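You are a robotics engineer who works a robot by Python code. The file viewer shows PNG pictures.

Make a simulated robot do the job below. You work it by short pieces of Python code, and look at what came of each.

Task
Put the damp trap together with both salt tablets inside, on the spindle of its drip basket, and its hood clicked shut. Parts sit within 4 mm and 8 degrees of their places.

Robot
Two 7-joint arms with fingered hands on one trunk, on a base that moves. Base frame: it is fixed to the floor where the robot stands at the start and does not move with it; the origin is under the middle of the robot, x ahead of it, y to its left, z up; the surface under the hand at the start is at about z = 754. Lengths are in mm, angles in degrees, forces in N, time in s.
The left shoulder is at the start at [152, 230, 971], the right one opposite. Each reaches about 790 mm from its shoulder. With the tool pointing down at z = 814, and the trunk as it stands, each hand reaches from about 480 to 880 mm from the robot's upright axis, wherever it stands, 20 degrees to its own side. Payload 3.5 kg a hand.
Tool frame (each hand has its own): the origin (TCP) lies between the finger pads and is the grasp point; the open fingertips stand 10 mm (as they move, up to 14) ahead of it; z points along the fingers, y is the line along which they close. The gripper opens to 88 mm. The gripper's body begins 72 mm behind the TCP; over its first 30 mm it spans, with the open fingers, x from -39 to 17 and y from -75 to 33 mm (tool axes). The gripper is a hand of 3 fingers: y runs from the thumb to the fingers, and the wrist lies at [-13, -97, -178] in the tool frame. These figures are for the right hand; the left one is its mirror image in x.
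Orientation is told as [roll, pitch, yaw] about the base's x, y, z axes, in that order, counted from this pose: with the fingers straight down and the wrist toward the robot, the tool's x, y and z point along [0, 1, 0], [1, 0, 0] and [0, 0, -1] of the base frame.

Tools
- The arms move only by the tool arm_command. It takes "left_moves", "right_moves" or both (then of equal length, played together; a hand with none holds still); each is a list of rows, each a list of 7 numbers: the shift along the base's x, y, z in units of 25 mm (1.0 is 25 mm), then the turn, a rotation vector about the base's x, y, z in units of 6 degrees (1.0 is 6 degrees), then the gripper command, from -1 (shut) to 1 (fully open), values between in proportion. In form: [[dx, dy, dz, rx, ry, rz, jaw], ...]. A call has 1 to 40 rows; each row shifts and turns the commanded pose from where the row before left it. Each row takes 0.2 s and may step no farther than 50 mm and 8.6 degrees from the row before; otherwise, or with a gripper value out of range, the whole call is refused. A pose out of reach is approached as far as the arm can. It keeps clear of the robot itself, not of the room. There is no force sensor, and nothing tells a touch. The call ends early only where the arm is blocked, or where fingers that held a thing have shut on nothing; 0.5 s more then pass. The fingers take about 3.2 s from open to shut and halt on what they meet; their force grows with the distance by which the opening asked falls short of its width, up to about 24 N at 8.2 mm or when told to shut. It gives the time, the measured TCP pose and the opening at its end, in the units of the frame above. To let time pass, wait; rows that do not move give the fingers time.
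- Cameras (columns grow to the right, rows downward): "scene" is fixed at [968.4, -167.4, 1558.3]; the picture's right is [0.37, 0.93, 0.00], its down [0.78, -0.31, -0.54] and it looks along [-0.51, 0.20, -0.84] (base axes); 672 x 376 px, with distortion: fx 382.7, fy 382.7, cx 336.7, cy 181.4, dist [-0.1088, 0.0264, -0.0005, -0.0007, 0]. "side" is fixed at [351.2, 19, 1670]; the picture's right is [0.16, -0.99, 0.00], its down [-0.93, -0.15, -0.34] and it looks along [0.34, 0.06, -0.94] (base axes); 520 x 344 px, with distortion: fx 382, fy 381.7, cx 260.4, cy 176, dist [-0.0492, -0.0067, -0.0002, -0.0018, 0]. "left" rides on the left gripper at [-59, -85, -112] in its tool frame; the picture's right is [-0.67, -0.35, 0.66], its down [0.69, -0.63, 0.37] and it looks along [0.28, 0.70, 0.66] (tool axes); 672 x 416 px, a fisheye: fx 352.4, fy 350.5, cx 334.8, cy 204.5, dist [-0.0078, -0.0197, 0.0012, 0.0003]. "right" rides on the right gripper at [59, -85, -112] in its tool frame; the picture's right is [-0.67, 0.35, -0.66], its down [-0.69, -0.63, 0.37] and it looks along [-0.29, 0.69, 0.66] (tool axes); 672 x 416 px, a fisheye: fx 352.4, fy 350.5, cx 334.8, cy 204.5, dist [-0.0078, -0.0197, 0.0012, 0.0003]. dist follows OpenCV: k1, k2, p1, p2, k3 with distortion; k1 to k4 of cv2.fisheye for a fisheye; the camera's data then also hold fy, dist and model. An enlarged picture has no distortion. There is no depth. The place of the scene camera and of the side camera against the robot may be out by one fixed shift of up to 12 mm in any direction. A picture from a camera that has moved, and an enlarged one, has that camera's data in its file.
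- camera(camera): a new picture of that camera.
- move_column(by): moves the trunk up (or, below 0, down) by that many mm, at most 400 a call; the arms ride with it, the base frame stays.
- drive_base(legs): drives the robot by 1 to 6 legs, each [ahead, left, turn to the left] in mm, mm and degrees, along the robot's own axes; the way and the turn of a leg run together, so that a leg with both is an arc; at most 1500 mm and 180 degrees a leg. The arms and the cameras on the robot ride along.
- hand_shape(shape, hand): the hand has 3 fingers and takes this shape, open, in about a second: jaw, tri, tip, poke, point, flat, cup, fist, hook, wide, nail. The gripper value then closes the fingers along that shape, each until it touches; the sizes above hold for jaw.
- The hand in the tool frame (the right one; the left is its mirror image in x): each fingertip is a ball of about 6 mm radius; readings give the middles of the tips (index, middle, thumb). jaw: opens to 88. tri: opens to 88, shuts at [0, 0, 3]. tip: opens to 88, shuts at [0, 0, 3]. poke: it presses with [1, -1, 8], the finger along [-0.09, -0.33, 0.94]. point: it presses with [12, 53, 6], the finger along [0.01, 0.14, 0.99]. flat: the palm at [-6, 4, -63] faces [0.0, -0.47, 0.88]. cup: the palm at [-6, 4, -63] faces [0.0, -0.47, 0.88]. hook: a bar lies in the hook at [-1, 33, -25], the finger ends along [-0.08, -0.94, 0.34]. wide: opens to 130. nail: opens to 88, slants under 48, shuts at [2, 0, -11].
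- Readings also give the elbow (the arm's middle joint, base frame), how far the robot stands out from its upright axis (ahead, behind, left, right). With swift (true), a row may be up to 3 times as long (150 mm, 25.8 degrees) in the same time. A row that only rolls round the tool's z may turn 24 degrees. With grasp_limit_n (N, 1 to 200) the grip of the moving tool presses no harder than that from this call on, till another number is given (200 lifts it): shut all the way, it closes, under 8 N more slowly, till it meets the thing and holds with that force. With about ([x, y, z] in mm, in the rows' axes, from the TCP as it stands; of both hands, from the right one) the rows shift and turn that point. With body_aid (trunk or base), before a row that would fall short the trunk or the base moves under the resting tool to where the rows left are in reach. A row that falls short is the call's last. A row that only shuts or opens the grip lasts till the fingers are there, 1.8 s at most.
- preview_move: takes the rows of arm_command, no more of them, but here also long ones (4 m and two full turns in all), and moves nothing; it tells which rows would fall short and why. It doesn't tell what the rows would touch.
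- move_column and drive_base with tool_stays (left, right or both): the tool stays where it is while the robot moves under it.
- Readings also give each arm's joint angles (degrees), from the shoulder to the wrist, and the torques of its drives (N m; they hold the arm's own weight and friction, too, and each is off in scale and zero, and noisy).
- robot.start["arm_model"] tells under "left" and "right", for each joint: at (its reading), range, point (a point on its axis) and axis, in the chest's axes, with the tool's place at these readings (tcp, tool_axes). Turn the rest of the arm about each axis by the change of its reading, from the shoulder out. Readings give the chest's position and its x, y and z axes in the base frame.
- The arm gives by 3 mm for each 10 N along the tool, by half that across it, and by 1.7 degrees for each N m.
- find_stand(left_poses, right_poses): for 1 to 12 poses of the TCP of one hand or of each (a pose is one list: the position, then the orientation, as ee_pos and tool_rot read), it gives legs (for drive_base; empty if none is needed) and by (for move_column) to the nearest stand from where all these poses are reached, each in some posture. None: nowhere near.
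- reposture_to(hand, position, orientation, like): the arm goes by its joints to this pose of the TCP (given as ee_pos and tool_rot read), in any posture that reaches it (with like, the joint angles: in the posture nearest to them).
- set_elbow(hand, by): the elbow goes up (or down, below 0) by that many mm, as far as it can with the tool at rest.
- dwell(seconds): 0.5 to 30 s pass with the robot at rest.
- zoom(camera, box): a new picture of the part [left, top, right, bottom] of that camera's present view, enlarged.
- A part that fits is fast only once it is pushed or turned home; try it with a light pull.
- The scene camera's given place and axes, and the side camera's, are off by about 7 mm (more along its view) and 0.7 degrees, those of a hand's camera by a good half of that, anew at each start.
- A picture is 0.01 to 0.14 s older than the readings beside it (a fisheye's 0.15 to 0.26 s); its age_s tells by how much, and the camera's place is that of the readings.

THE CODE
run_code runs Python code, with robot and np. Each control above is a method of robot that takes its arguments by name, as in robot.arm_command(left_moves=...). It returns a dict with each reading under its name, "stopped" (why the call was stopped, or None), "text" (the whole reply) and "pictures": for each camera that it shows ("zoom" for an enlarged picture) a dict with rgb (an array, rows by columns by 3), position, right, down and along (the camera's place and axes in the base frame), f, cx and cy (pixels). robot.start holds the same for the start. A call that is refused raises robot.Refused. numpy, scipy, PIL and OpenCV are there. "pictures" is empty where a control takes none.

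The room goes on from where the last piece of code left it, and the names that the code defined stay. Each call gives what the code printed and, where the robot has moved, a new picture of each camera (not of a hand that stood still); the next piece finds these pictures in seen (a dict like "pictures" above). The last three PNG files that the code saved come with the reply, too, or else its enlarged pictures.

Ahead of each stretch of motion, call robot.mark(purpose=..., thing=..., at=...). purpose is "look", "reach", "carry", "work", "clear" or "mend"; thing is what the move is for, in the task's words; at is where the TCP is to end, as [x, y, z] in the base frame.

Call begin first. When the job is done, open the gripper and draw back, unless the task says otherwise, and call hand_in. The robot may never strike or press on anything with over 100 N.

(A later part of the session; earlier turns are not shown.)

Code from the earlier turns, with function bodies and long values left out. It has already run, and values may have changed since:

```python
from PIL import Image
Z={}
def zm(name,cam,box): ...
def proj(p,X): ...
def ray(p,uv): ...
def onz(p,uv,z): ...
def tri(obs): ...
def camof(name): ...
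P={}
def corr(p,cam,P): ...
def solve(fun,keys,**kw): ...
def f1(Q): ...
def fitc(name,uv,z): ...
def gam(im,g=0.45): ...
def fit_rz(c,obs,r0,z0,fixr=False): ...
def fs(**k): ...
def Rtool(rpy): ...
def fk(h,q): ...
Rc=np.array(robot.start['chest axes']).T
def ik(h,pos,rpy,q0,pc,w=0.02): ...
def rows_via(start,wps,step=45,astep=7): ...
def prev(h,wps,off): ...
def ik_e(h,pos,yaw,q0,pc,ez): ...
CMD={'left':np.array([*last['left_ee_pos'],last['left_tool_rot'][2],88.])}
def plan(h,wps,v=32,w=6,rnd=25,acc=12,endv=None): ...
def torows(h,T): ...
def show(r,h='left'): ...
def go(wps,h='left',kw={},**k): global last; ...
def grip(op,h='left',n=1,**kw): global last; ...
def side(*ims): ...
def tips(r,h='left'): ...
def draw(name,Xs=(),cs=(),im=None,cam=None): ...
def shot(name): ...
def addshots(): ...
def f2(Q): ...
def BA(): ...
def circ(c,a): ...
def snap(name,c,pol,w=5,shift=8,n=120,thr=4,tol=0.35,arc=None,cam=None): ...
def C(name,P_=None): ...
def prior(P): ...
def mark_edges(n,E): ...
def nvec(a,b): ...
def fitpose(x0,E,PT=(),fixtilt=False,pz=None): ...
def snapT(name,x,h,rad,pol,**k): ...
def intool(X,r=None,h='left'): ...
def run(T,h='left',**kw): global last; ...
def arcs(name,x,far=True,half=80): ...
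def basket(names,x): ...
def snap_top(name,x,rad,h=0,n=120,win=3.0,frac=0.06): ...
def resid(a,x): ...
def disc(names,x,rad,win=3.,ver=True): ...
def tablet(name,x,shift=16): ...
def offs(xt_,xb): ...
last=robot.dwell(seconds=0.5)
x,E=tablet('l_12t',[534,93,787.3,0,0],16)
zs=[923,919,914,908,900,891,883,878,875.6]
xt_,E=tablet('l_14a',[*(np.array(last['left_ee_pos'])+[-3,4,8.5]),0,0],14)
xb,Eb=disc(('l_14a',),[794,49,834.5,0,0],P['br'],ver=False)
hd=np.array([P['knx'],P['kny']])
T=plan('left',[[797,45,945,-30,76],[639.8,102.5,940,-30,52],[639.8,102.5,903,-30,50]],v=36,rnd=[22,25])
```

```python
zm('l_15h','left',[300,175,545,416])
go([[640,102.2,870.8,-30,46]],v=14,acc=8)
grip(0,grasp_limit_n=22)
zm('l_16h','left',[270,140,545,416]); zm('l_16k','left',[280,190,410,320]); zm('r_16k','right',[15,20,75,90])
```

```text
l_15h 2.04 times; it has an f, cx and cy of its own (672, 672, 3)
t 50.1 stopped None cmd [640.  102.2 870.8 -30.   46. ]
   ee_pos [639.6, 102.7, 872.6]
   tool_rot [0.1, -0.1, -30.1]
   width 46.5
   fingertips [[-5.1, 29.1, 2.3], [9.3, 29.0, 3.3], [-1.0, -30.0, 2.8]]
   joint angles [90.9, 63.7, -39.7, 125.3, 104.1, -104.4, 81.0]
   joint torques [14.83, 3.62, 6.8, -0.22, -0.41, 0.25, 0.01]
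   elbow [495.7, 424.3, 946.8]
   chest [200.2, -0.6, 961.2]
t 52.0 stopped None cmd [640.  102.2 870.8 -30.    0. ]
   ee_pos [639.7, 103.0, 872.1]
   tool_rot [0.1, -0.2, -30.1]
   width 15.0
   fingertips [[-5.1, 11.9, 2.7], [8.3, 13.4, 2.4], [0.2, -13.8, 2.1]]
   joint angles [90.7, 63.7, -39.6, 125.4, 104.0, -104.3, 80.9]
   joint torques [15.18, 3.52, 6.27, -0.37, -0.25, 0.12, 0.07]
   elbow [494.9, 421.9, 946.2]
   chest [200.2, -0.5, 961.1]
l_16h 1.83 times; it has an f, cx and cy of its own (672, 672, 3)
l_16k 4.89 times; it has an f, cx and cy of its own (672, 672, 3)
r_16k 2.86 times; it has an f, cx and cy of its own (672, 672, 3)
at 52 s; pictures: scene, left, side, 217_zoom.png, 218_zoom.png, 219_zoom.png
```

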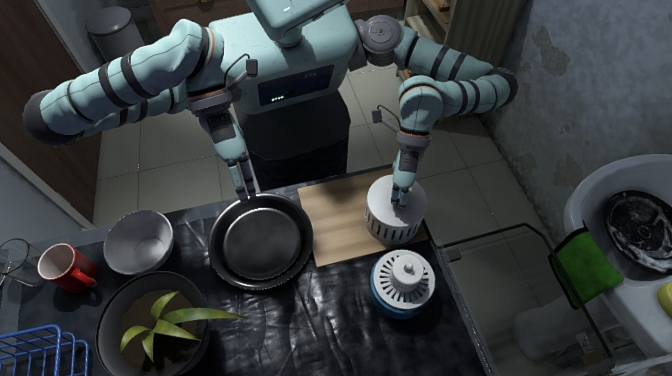

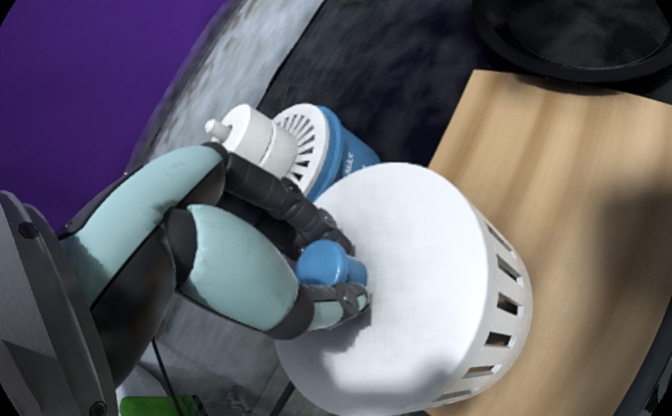

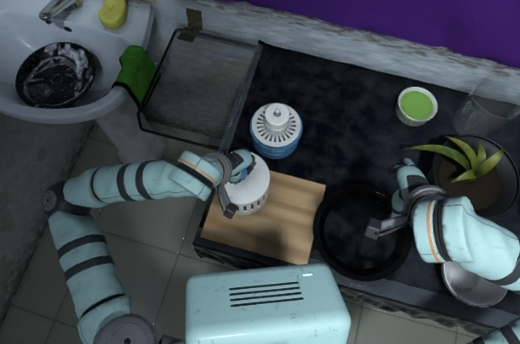

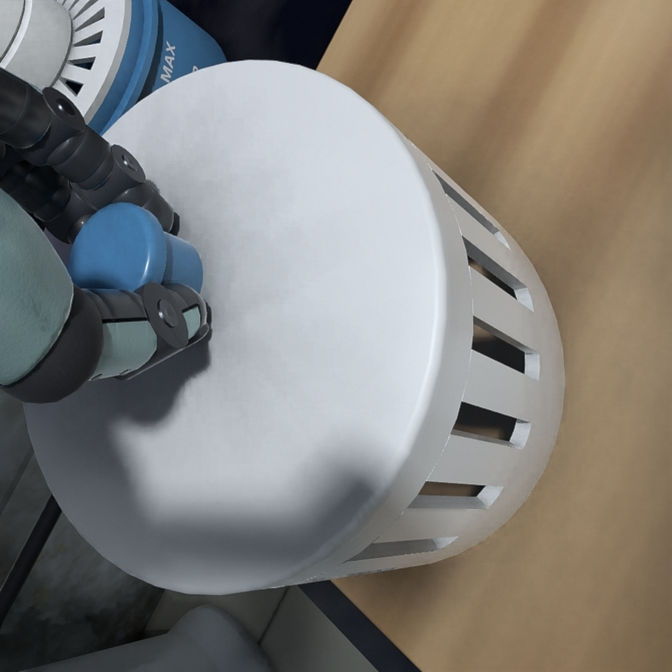

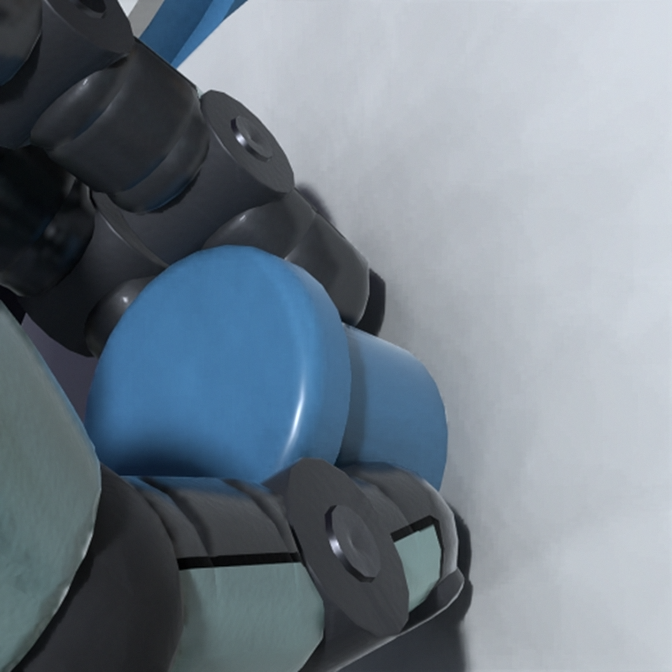

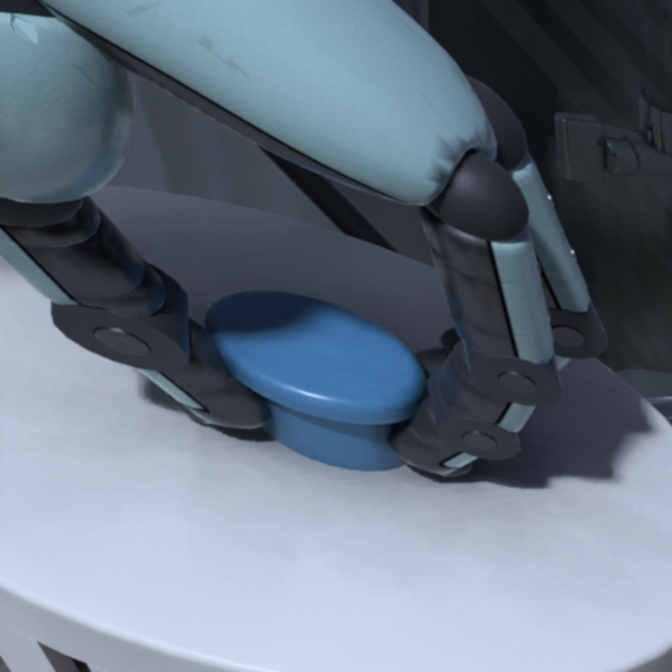

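```python
zm('sc_16h','scene',[350,168,440,252]); zm('si_16h','side',[205,145,280,220]); L16=last
robot.mark(purpose='carry',thing='hood',at=[795.2,47,931])
T=plan('left',[[640,102.2,1036,-30,0],[795.2,47,1036,-30,0],[795.2,47,954,-30,0]],v=28,acc=8,rnd=[50,25])
run(np.vstack([T,T[-1]]))
zm('l_17h','left',[270,140,545,416]); zm('r_17h','right',[100,0,250,130]); zm('sc_17h','scene',[360,235,460,325]); zm('si_17h','side',[236,78,316,165])
Image.fromarray(side(Z['l_17h']['rgb'],Z['r_17h']['rgb'])).save('a.png'); Image.fromarray(side(Z['sc_17h']['rgb'],Z['si_17h']['rgb'])).save('b.png')
```

```text
sc_16h 4.44 times; it has an f, cx and cy of its own (378, 672, 3)
si_16h 4.61 times; it has an f, cx and cy of its own (347, 520, 3)
t 56.2 stopped None cmd [795.2  47.  954.  -30.    0. ]
   ee_pos [796.4, 45.7, 953.8]
   tool_rot [0.1, -0.1, -30.1]
   width 15.4
   fingertips [[-5.1, 11.9, 2.7], [10.1, 13.0, 3.1], [0.7, -13.9, 2.3]]
   joint angles [109.7, 41.0, -42.0, 75.2, 100.9, -105.6, 56.1]
   joint torques [21.24, 3.65, 6.36, 0.99, -0.11, 0.26, 0.08]
   elbow [552.1, 298.4, 990.3]
   chest [200.5, -1.0, 961.6]
l_17h 1.83 times; it has an f, cx and cy of its own (672, 672, 3)
r_17h 2.71 times; it has an f, cx and cy of its own (672, 672, 3)
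sc_17h 4.02 times; it has an f, cx and cy of its own (378, 672, 3)
si_17h 3.96 times; it has an f, cx and cy of its own (347, 520, 3)
at 56 s; pictures: scene, left, side, a.png, b.png
```

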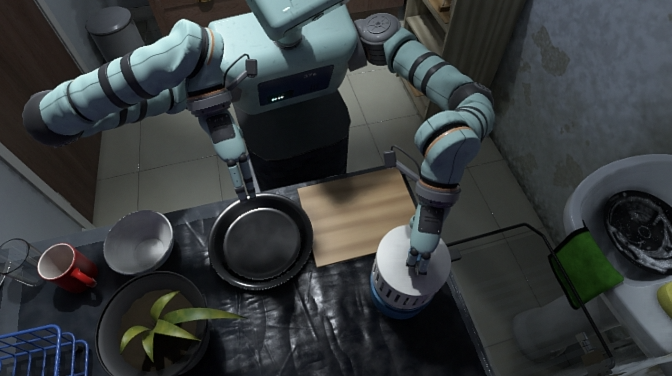

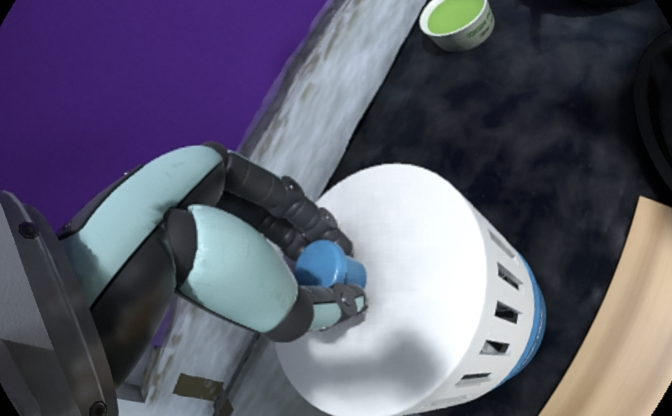

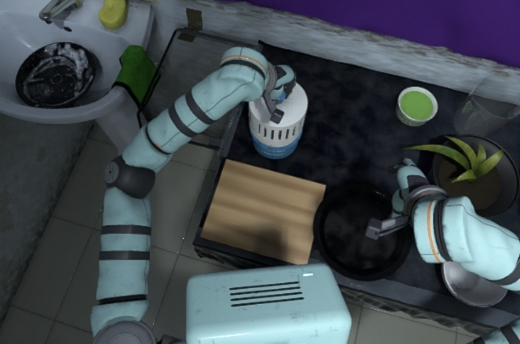

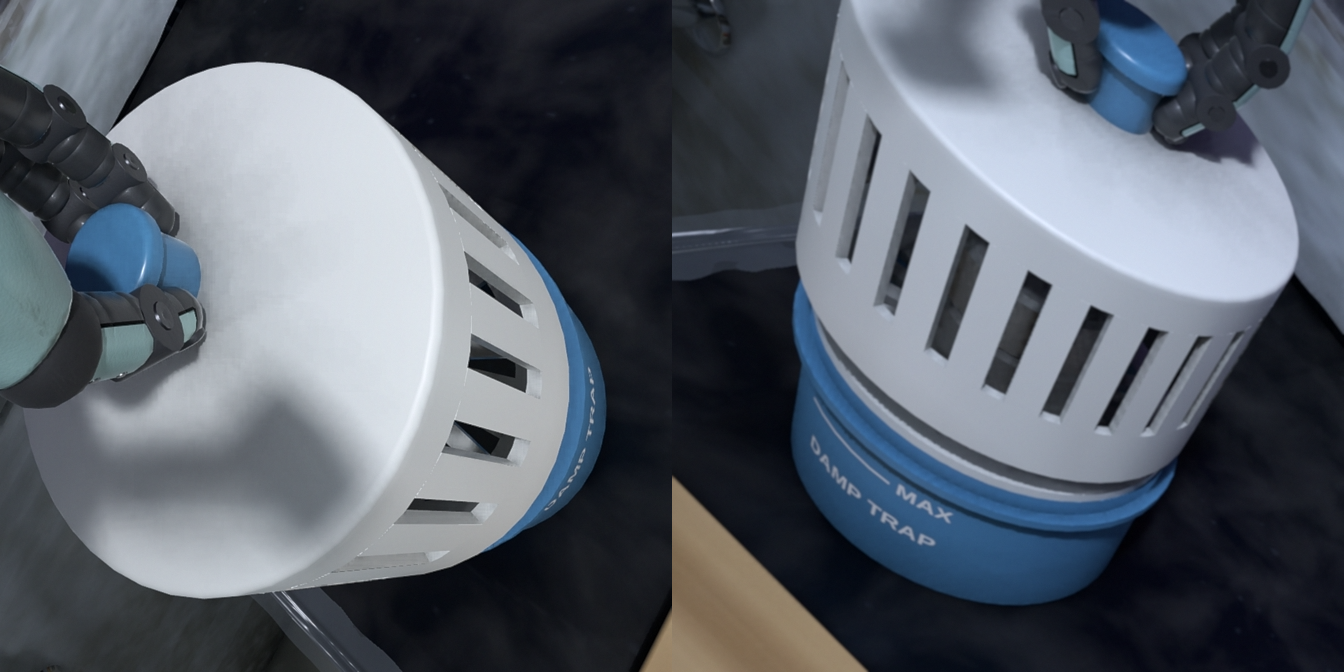

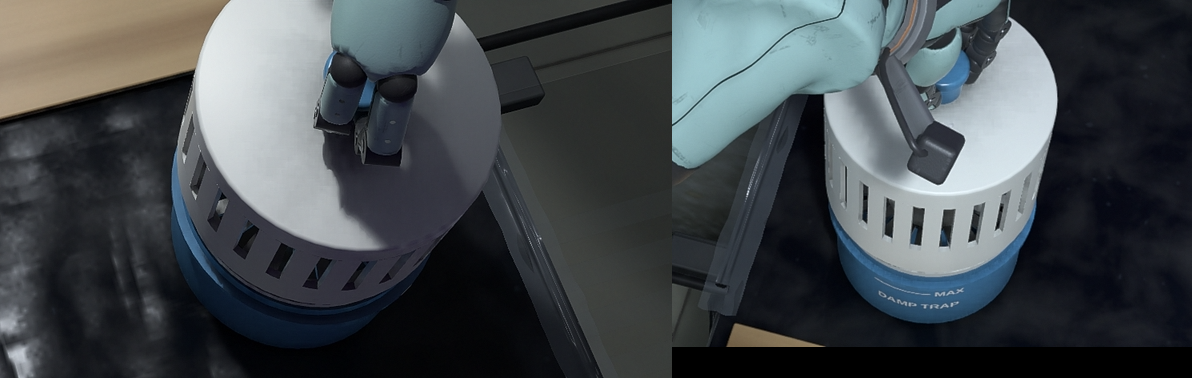

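```python
def snapW(name,w,off,*a,**k):
    keep=Z[name]['rgb']; g=keep.astype(float)@np.array(w,float)+off; Z[name]['rgb']=np.repeat(g[...,None],3,2)
    try: return snapT(name,*a,**k)
    finally: Z[name]['rgb']=keep
HT,RT,RB=91.5,63.6,63.8
def hoodE(n,x,onboard,w=6,top=True,half=55):
    E=[]
    if top: E.append(snapW(n,[.3,.3,.4],0,x,HT,RT,1,shift=0,w=w,arc=arcs(n,x,True,105),n=90,tol=.3))
    E.append(snapW(n,[-1,0,1] if onboard else [1,0,-.5],0,x,0,RB,1,shift=0,w=w,arc=arcs(n,x,False,half),n=60,thr=3))
    return [a for a in E if len(a[1])]
x0=np.array([*hd,763.7,0,0])
for n in ('l_15h','l_16h','l_h','r_h','l_1h','sc_h','si_h'):
    x=x0.copy()
    for it in range(3):
        E=hoodE(n,x,True,8 if it==0 else 4); x,e=fitpose(x,E)
    print(n,x,e,[len(a[1]) for a in E],[fitc(n,a[1],763.7+a[2]) for a in E])
out=[]
for n in ('l_17h','r_17h','sc_17h','si_17h'):
    x=np.array([794.5,49,845.7,0.5,0])
    for it in range(3):
        E=hoodE(n,x,False,8 if it==0 else 4) if n=='l_17h' else [snapW(n,[.3,.3,.4],0,x,HT,RT,1,shift=0,w=8,arc=arcs(n,x,True,105),n=90,tol=.3),snapW(n,[1,0,0],0,x,0,RB,1,shift=0,w=4,arc=arcs(n,x,False,85),n=90,thr=3)]
        E=[a for a in E if len(a[1])]; x,e=fitpose(x,E)
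    print(n,x,e,[len(a[1]) for a in E]); out.append(mark_edges(n,[a[1] for a in E])); globals()['E_'+n]=E
print('fixed',fitpose(x,E_sc_17h+E_si_17h))
Image.fromarray(side(*out[:2])).save('a.png'); Image.fromarray(side(*out[2:])).save('b.png')
```

```text
Traceback (most recent call last):
  File "code50", line 16, in <module>
    E=hoodE(n,x,True,8 if it==0 else 4); x,e=fitpose(x,E)
  File "code50", line 9, in hoodE
    if top: E.append(snapW(n,[.3,.3,.4],0,x,HT,RT,1,shift=0,w=w,arc=arcs(n,x,True,105),n=90,tol=.3))
                     ~~~~~^^^^^^^^^^^^^^^^^^^^^^^^^^^^^^^^^^^^^^^^^^^^^^^^^^^^^^^^^^^^^^^^^^^^^^^^^
TypeError: snapW() got multiple values for argument 'w'
at 56 s; pictures: none, as the robot has not moved
```

```python
def snapW(name,wt,off,*a,**k):
    keep=Z[name]['rgb']; g=keep.astype(float)@np.array(wt,float)+off; Z[name]['rgb']=np.repeat(g[...,None],3,2)
    try: return snapT(name,*a,**k)
    finally: Z[name]['rgb']=keep
for n in ('l_15h','l_16h','l_h','r_h','l_1h','sc_h','si_h'):
    x=x0.copy()
    for it in range(3):
        E=hoodE(n,x,True,8 if it==0 else 4); x,e=fitpose(x,E)
    print(n,x,e,[len(a[1]) for a in E],[fitc(n,a[1],763.7+a[2]) for a in E])
out=[]; EH={}
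for n in ('l_17h','r_17h','sc_17h','si_17h'):
    x=np.array([794.5,49,845.7,0.5,0])
    for it in range(3):
        E=hoodE(n,x,False,8 if it==0 else 4) if n=='l_17h' else [snapW(n,[.3,.3,.4],0,x,HT,RT,1,shift=0,w=8,arc=arcs(n,x,True,105),n=90,tol=.3),snapW(n,[1,0,0],0,x,0,RB,1,shift=0,w=4,arc=arcs(n,x,False,85),n=90,thr=3)]
        E=[a for a in E if len(a[1])]; x,e=fitpose(x,E)
    print(n,x,e,[len(a[1]) for a in E]); out.append(mark_edges(n,[a[1] for a in E])); EH[n]=E
print('fixed',fitpose(x,EH['sc_17h']+EH['si_17h']))
Image.fromarray(side(*out[:2])).save('a.png'); Image.fromarray(side(*out[2:])).save('b.png')
```

```text
l_15h [640.49 104.62 763.13  -0.11  -0.04] 0.08 [76, 55] [array([640.2, 104.6,  63.3]), array([640.2, 104.6,  63.6])]
l_16h [638.78 104.69 764.86   0.67  -0.18] 0.1 [58, 59] [array([640.3, 104.7,  64.1]), array([639.9, 104.8,  64.5])]
l_h [639.84 104.06 764.46  -0.4    0.08] 0.07 [90, 56] [array([640.1, 104. ,  63.8]), array([640.4, 103.9,  64.1])]
r_h [639.63 104.45 764.73  -0.43  -0.58] 0.11 [90, 53] [array([640.3, 104.9,  63.9]), array([639.5, 104.4,  63.5])]
l_1h [639.48 104.19 764.1    0.11  -0.08] 0.09 [88, 57] [array([639.8, 104. ,  63.7]), array([639.9, 104. ,  64.1])]
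sc_h [639.8  104.05 764.82  -0.33  -0.14] 0.12 [88, 50] [array([638.8, 104.4,  63.6]), array([639.2, 104.4,  63.9])]
si_h [639.07 104.08 765.92  -0.12  -0.11] 0.08 [90, 60] [array([639.7, 104.2,  63.8]), array([639.7, 104.3,  64. ])]
l_17h [792.55  49.06 847.94   2.14  -0.45] 0.08 [55, 60]
r_17h [793.1   48.73 848.72   1.86  -0.46] 0.2 [27, 90]
sc_17h [793.59  49.74 848.28  -0.54   0.48] 0.36 [40, 39]
si_17h [790.13  50.2  852.27   1.02  -0.65] 0.11 [35, 45]
fixed (array([792.38,  50.19, 848.33,   1.18,  -0.6 ]), 0.5)
at 56 s; pictures: a.png, b.png
```

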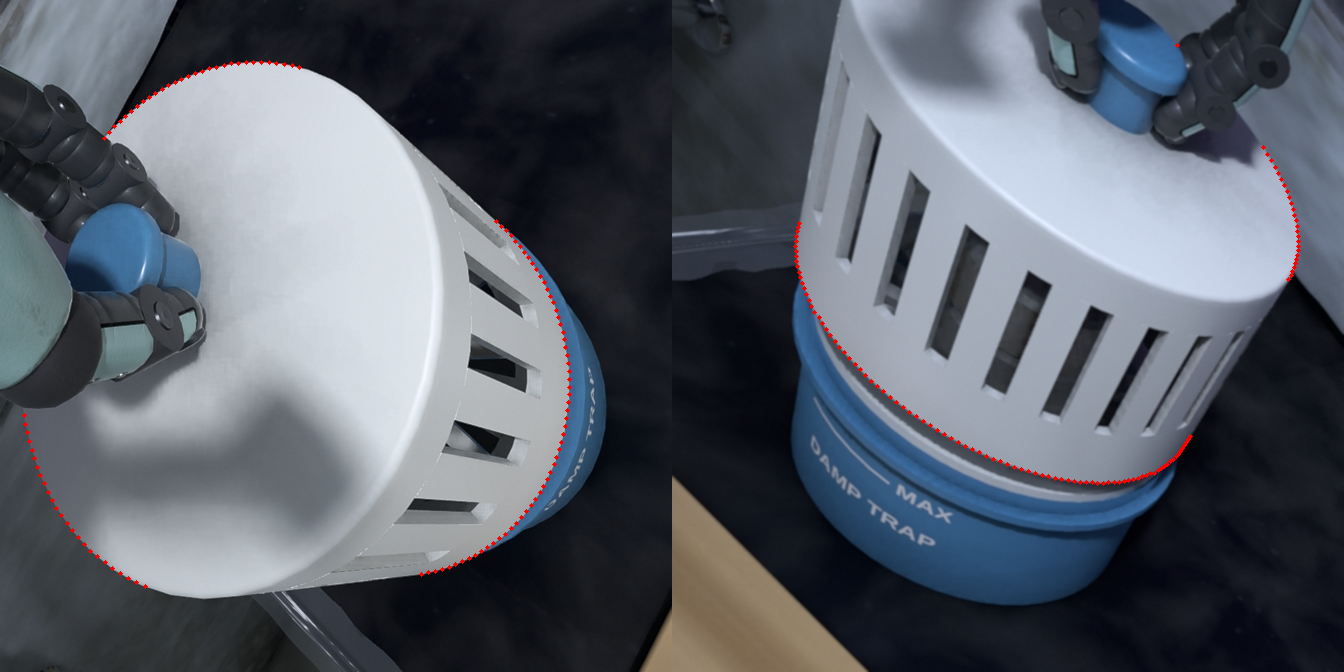

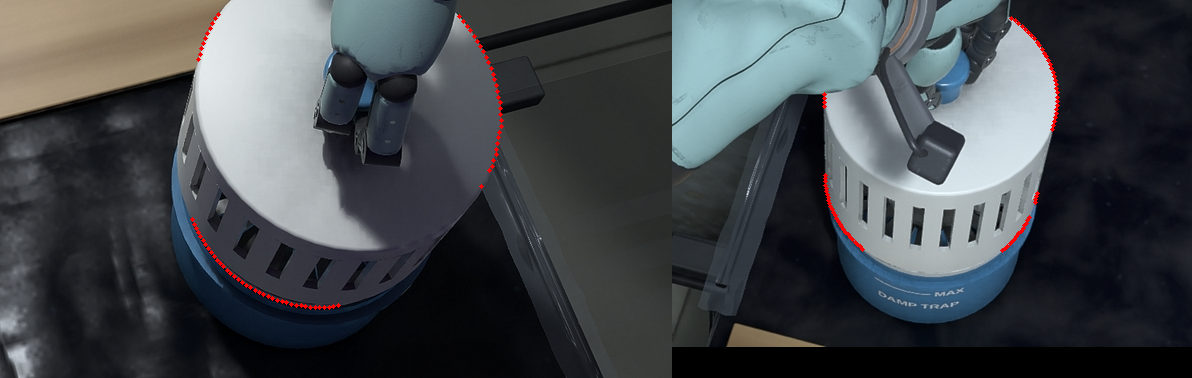

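```python
def tubfit(n,x):
    x=np.array(x,float)
    for it in range(3):
        E=[snapW(n,[-1,0,1],0,x,-76,59.8,1,shift=0,w=7,arc=arcs(n,x,False,50 if n[0]=='l' else 75),n=70,thr=2,tol=.5)]
        x,e=fitpose(x,E,fixtilt=True,pz=100)
    return x[:3],e,len(E[0][1])
for n in ('l_9a','l_13a','l_6b','r_14t','r_10t','r_5b'):
    xb,_=disc((n,),[794.5,48.5,834.5,0,0],P['br'],ver=False)
    print(n,'tub',tubfit(n,[*xb[:3],0,0]))
for n in ('l_17h','r_17h'):
    print(n,Z[n]['position'],[tubfit(n,[794.5,48.5,z,0,0]) for z in (833.5,834.5,835.5)])
print(Z['r_14t']['position'],Z['r_10t']['position'],intool(Z['l_17h']['position']))
```

```text
[795.98  48.97 834.94  -0.34  -0.02] 0.08 [90]
l_9a tub (array([795.66,  48.23, 834.94]), 0.06, 67)
[794.08  49.07 834.48  -0.11  -0.08] 0.07 [89]
l_13a tub (array([794.75,  48.88, 834.48]), 0.05, 67)
[795.97  48.22 834.61  -0.08   0.13] 0.06 [102]
l_6b tub (array([794.84,  47.7 , 834.61]), 0.04, 70)
[794.44  47.91 835.56  -0.14  -0.04] 0.25 [95]
r_14t tub (array([794.39,  47.26, 835.56]), 0.05, 70)
[793.56  48.29 834.26  -0.06  -0.04] 0.07 [75]
r_10t tub (array([793.18,  47.67, 834.26]), 0.06, 70)
[795.18  48.21 833.9    0.01   0.01] 0.05 [101]
r_5b tub (array([793.27,  47.96, 833.9 ]), 0.05, 70)
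l_17h [ 692.2   37.8 1066.1] [(array([794.54,  47.78, 833.5 ]), 0.11, 68), (array([794.41,  47.77, 834.5 ]), 0.11, 68), (array([794.28,  47.75, 835.5 ]), 0.11, 68)]
r_17h [ 500.6 -120.4 1143. ] [(array([795.54,  47.93, 833.5 ]), 0.08, 70), (array([794.96,  47.6 , 834.5 ]), 0.06, 70), (array([794.38,  47.27, 835.5 ]), 0.06, 70)]
[ 500.7 -120.3 1143. ] [ 499.7 -119.7 1141.9] [ -58.9  -86.  -112.6]
at 56 s; pictures: none, as the robot has not moved
```

```python
def raw(ds,op=0,**kw):
    global last
    rows=[[d[0]/25,d[1]/25,d[2]/25,d[3]/6,d[4]/6,d[5]/6,op/44-1] for d in ds]
    last=robot.arm_command(left_moves=rows,**kw); s=np.sum(ds,0); CMD['left'][:3]+=s[:3]; CMD['left'][3]+=s[5]; CMD['left'][4]=op; show(last)
    if last['stopped']: print(last['text'])
d=np.array([-2.3,-0.1,-8.5,-0.45,-2.0,0])
raw([d*.55,d*.45,d*0])
def hoodcheck(i,zb,lean=(0,0)):
    zm(f'l_{i}h','left',[270,140,545,416]); zm(f'r_{i}h','right',[100,0,250,130]); zm(f'sc_{i}h','scene',[360,235,460,325]); zm(f'si_{i}h','side',[236,78,316,165])
    res={}
    for n in (f'l_{i}h',f'r_{i}h'):
        x=np.array([794.3,48,zb,*lean])
        for it in range(4):
            E=hoodE(n,x,False,9 if it==0 else 4) if n[0]=='l' else [snapW(n,[.3,.3,.4],0,x,HT,RT,1,shift=0,w=8,arc=arcs(n,x,True,105),n=90,tol=.3),snapW(n,[1,0,0],0,x,0,RB,1,shift=0,w=6,arc=arcs(n,x,False,85),n=90,thr=3)]
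            E=[a for a in E if len(a[1])]; x,e=fitpose(x,E)
        tb=tubfit(n,[794.5,48,834.5 if n[0]=='l' else 835.5+Z[n]['position'][2]-1143,0,0])[0]
        tb[:2]+=[-.35,.1] if n[0]=='l' else [.4,.5]
        print(n,x,e,[len(a[1]) for a in E],'tub',tb,'to move',(tb-x[:3]).round(1),'top in tool',intool(x[:3]+108.5*nvec(*x[3:]))); res[n[0]]=x
        if n[0]=='l': zb=x[2]+.7; lean=x[3:]
    Image.fromarray(side(Z[f'l_{i}h']['rgb'],Z[f'r_{i}h']['rgb'])).save('a.png'); Image.fromarray(side(Z[f'sc_{i}h']['rgb'],Z[f'si_{i}h']['rgb'])).save('b.png')
    return res
hoodcheck(18,839.5)
```

```text
t 57.0 stopped None cmd [792.9  46.9 945.5 -30.    0. ]
   ee_pos [791.4, 46.2, 945.4]
   tool_rot [0.3, -1.7, -30.1]
   width 15.4
   fingertips [[-5.1, 11.9, 2.7], [10.1, 13.0, 3.1], [0.7, -13.9, 2.3]]
   joint angles [107.5, 42.2, -41.7, 79.3, 98.6, -103.6, 57.0]
   joint torques [21.58, 3.53, 6.47, 0.79, -0.15, 0.27, 0.05]
   elbow [551.8, 306.9, 980.3]
   chest [200.5, -0.9, 961.6]
l_18h 1.83 times; it has an f, cx and cy of its own (672, 672, 3)
r_18h 2.71 times; it has an f, cx and cy of its own (672, 672, 3)
sc_18h 4.02 times; it has an f, cx and cy of its own (378, 672, 3)
si_18h 3.96 times; it has an f, cx and cy of its own (347, 520, 3)
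l_18h [792.29  48.13 839.03   0.37   0.1 ] 0.08 [56, 60] tub [793.5   48.04 834.5 ] to move [ 1.2 -0.1 -4.5] top in tool [ 2.6  0.4 -2.1]
r_18h [793.2   47.47 840.79   0.28   0.07] 0.18 [29, 90] tub [794.88  47.53 835.5 ] to move [ 1.7  0.1 -5.3] top in tool [ 2.4  1.4 -3.8]
at 57 s; pictures: scene, left, side, a.png, b.png
```

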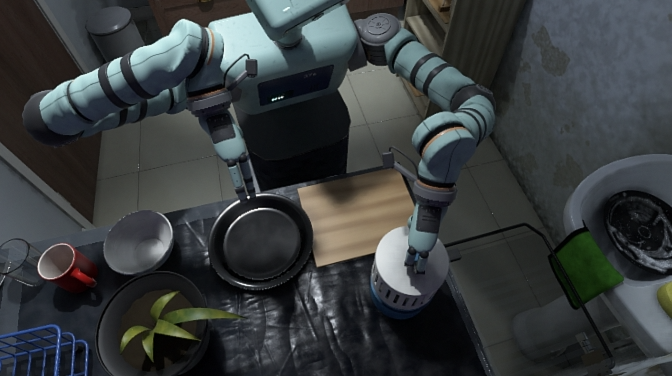

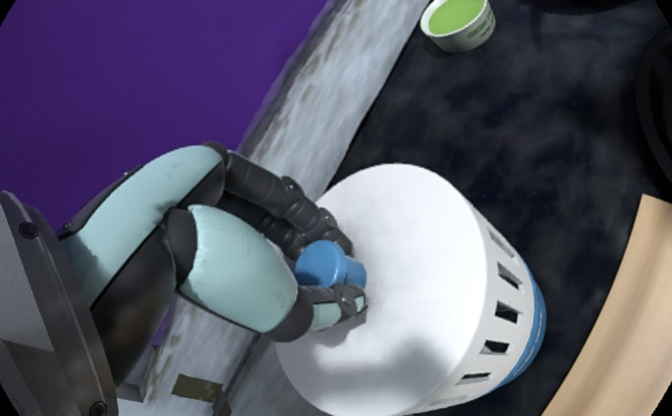

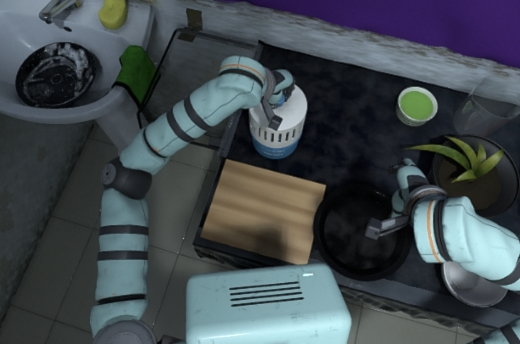

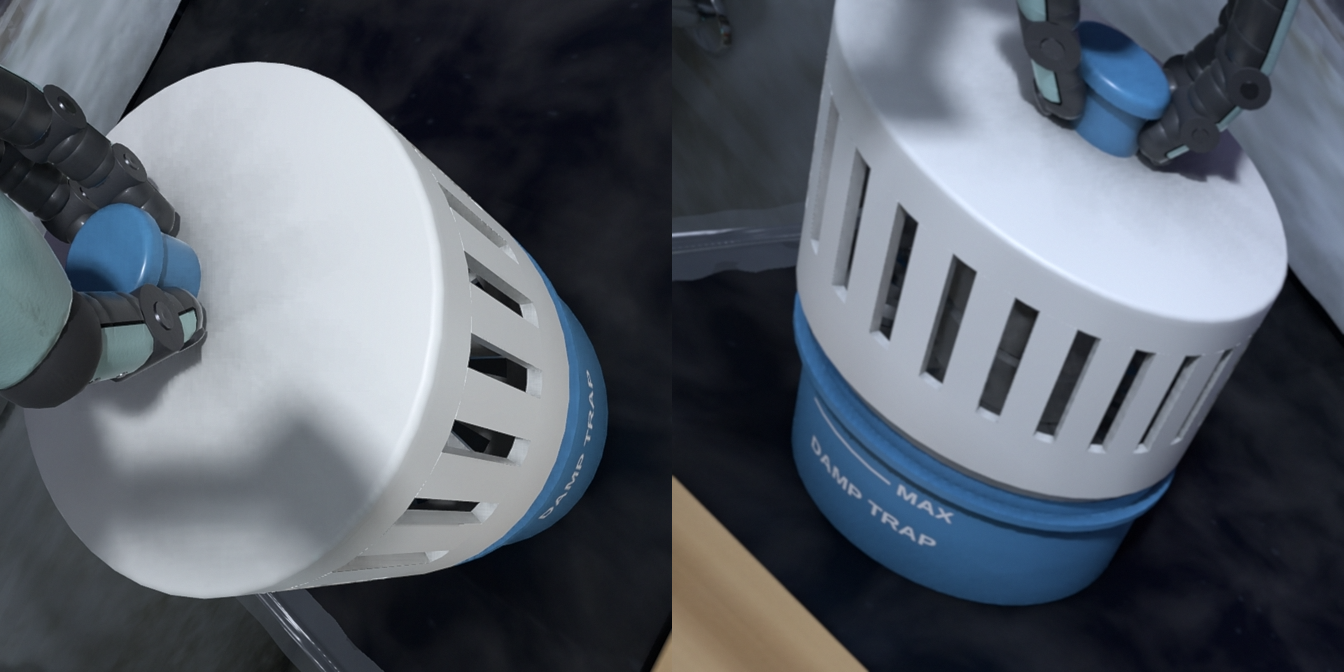

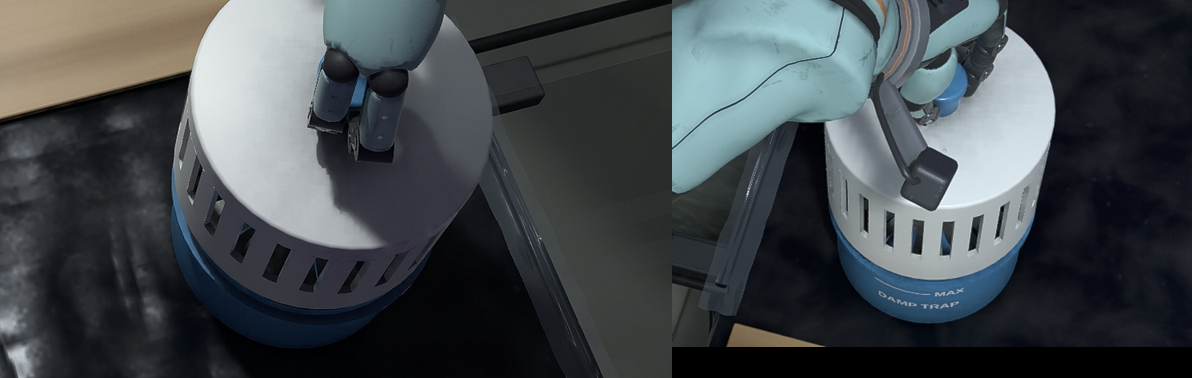

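```python
raw([[1.4,0,-2,0,0,0],[0,0,-3,0,0,0],[0,0,-3,0,0,0],[0,0,-3,0,0,0],[0,0,0,0,0,0]])
hoodcheck(19,829)
```

```text
t 58.1 stopped None cmd [794.3  46.9 934.5 -30.    0. ]
   ee_pos [794.9, 46.5, 934.1]
   tool_rot [0.3, -1.7, -30.1]
   width 15.8
   fingertips [[-5.1, 11.9, 2.7], [10.1, 13.0, 3.1], [0.0, -13.7, 1.9]]
   joint angles [106.1, 42.0, -41.8, 79.8, 97.3, -102.4, 56.5]
   joint torques [21.99, 3.6, 6.64, 0.92, -0.16, 0.34, 0.02]
   elbow [550.3, 305.9, 975.1]
   chest [200.6, -0.9, 961.5]
l_19h 1.83 times; it has an f, cx and cy of its own (672, 672, 3)
r_19h 2.71 times; it has an f, cx and cy of its own (672, 672, 3)
sc_19h 4.02 times; it has an f, cx and cy of its own (378, 672, 3)
si_19h 3.96 times; it has an f, cx and cy of its own (347, 520, 3)
l_19h [794.68  47.98 828.66  -0.03   0.21] 0.08 [56, 60] tub [793.65  47.97 834.5 ] to move [-1.  -0.   5.8] top in tool [ 1.5 -1.1 -3.1]
r_19h [794.87  47.21 831.44  -0.15   0.03] 0.12 [38, 90] tub [794.85  47.69 835.5 ] to move [-0.   0.5  4.1] top in tool [ 0.5 -0.5 -5.9]
at 58 s; pictures: scene, left, side, a.png, b.png
```

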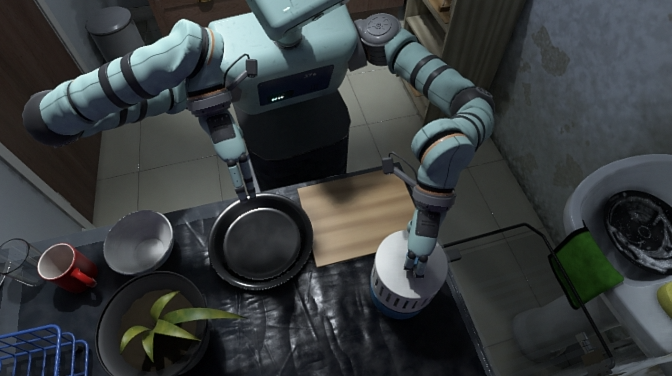

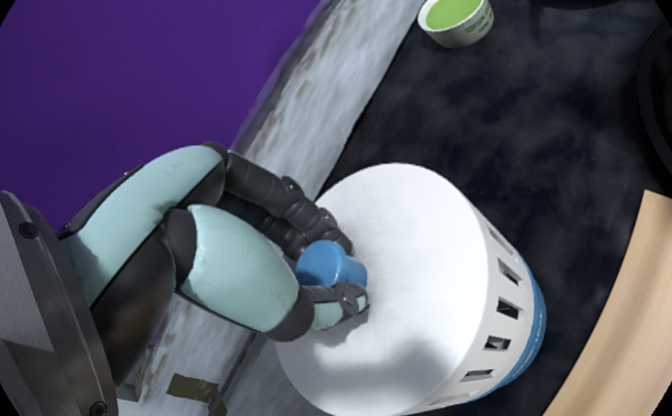

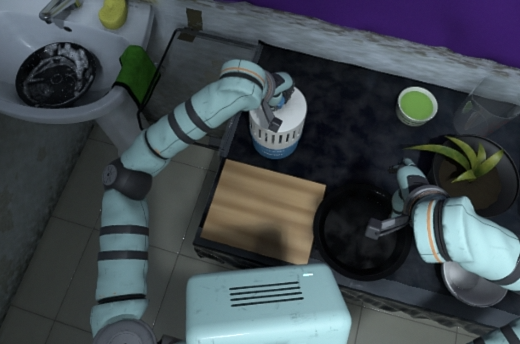

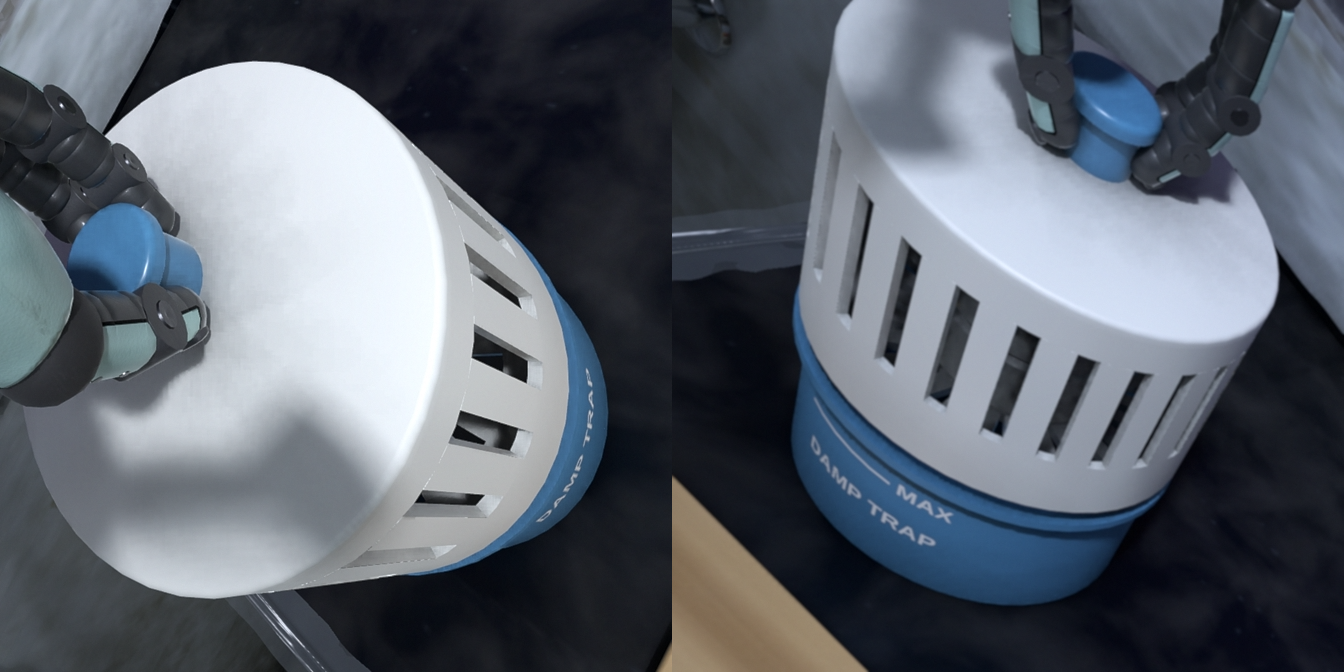

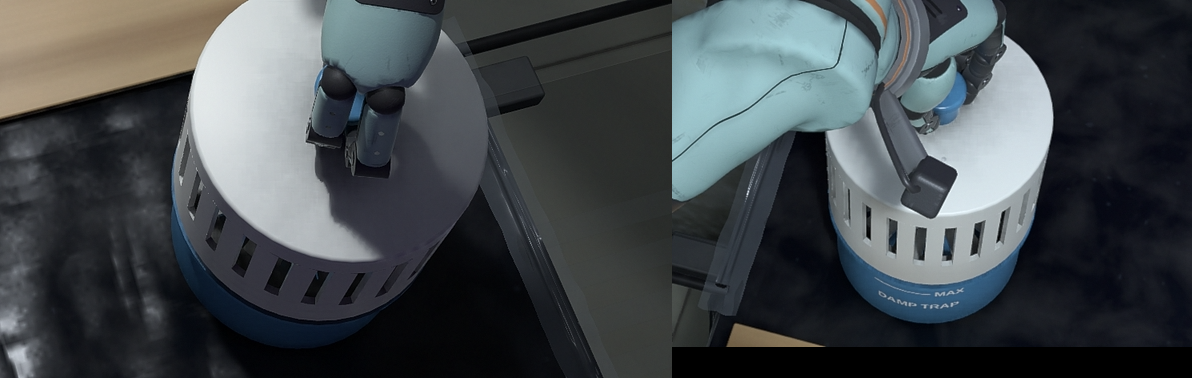

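```python
tau0=np.array([21.7,3.55,6.6,0.9,-0.16,0.3,0.04])
def force(r=None):
    r=r or last; q=np.array(r['left_joint angles']); J=np.zeros(7); p0=fk('left',q)[0]
    for i in range(7):
        d=q.copy(); d[i]+=.1; J[i]=(Rc@(fk('left',d)[0]-p0))[2]/np.radians(.1)/1000
    dt=np.array(r['left_joint torques'])-tau0
    return round(float(-(J@dt)/(J@J)),1)
robot.mark(purpose='work',thing='hood',at=[794.5,46.7,926])
raw([[0,0,-3.5,0,0,0],[0,0,-3,0,0,0],[0,0,-2.5,0,0,0],[0,0,-2,0,0,0],[0,0,-1,0,0,0],[0,0,0,0,0,0]])
print('press N',force())
hoodcheck(20,823)
```

```text
t 59.6 stopped None cmd [794.3  46.9 922.5 -30.    0. ]
   ee_pos [792.9, 44.5, 929.0]
   tool_rot [0.4, -2.0, -30.1]
   width 14.8
   fingertips [[-1.9, 12.3, 2.5], [10.3, 14.3, 3.2], [0.8, -13.7, 2.8]]
   joint angles [105.1, 42.0, -41.9, 80.5, 96.4, -101.5, 56.3]
   joint torques [13.35, 2.58, 2.5, 0.22, 0.55, -0.81, -0.01]
   elbow [553.7, 308.9, 967.9]
   chest [199.4, -1.4, 961.4]
press N 14.0
l_20h 1.83 times; it has an f, cx and cy of its own (672, 672, 3)
r_20h 2.71 times; it has an f, cx and cy of its own (672, 672, 3)
sc_20h 4.02 times; it has an f, cx and cy of its own (378, 672, 3)
si_20h 3.96 times; it has an f, cx and cy of its own (347, 520, 3)
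l_20h [795.05  46.83 822.48  -0.13  -0.02] 0.08 [57, 60] tub [794.52  47.02 834.5 ] to move [-0.5  0.2 12. ] top in tool [ 3.   0.6 -1.9]
r_20h [794.85  46.85 823.22   0.1    0.07] 0.19 [51, 90] tub [795.32  47.6  834.4 ] to move [ 0.5  0.8 11.2] top in tool [ 3.2  0.7 -2.7]
at 60 s; pictures: scene, left, side, a.png, b.png
```

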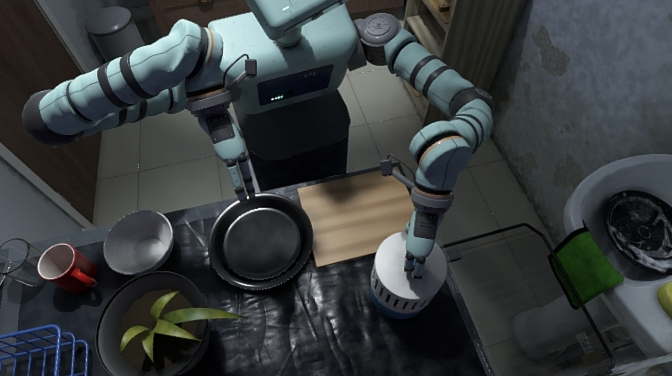

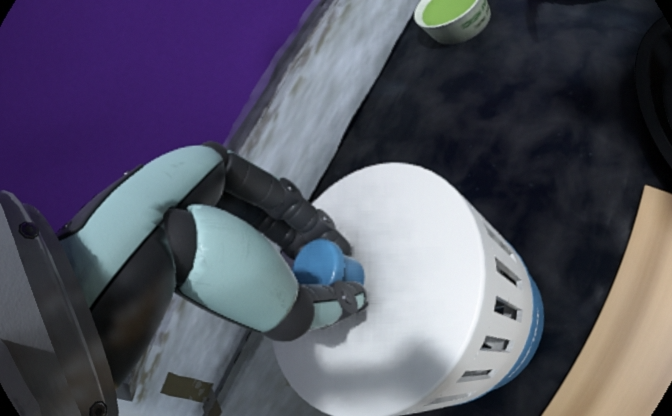

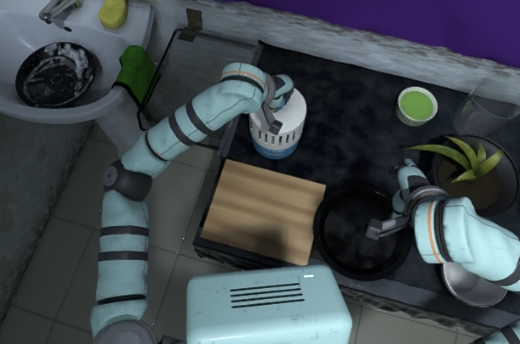

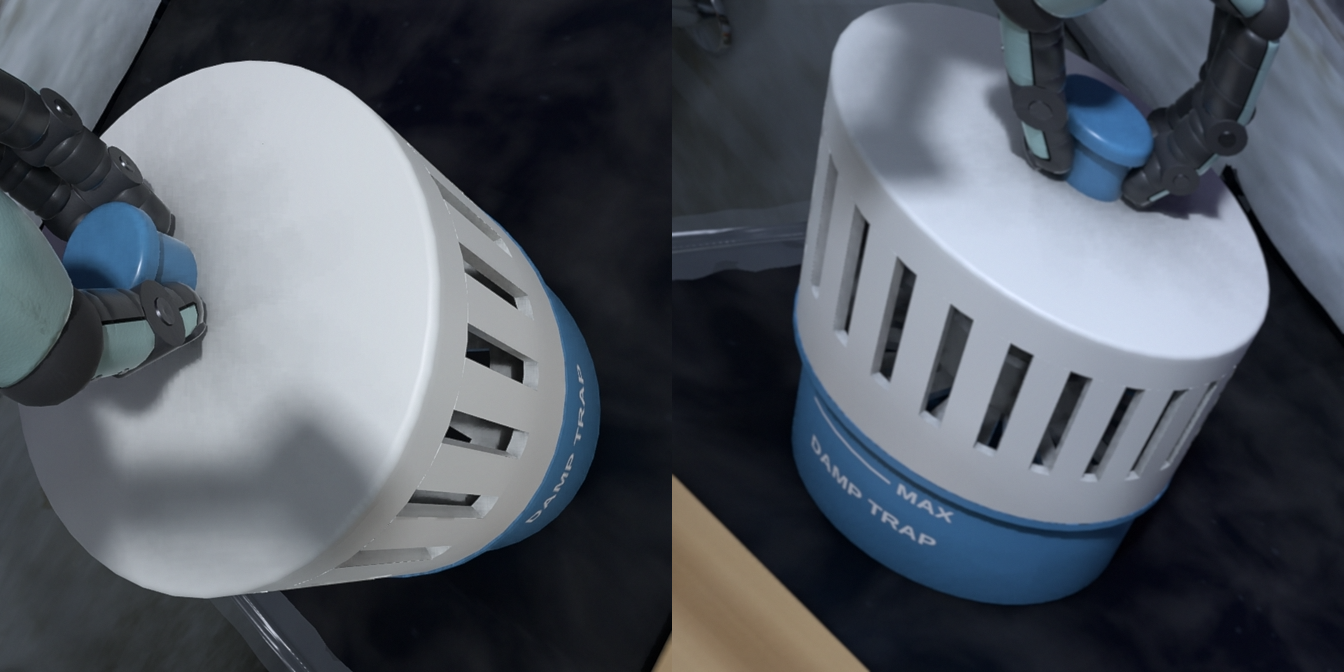

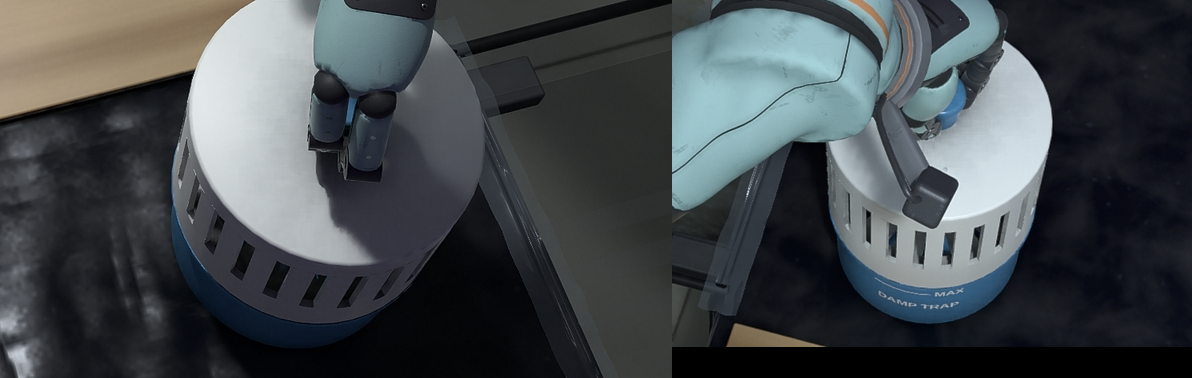

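```python
zm('r_20s','right',[96,55,140,110]); zm('r_20s2','right',[150,75,205,115]); zm('sc_20s','scene',[368,280,425,322])
```

```text
r_20s 7.11 times; it has an f, cx and cy of its own (672, 672, 3)
r_20s2 7.11 times; it has an f, cx and cy of its own (672, 672, 3)
sc_20s 8.54 times; it has an f, cx and cy of its own (378, 672, 3)
at 60 s; pictures: 248_zoom.png, 249_zoom.png, 250_zoom.png
```

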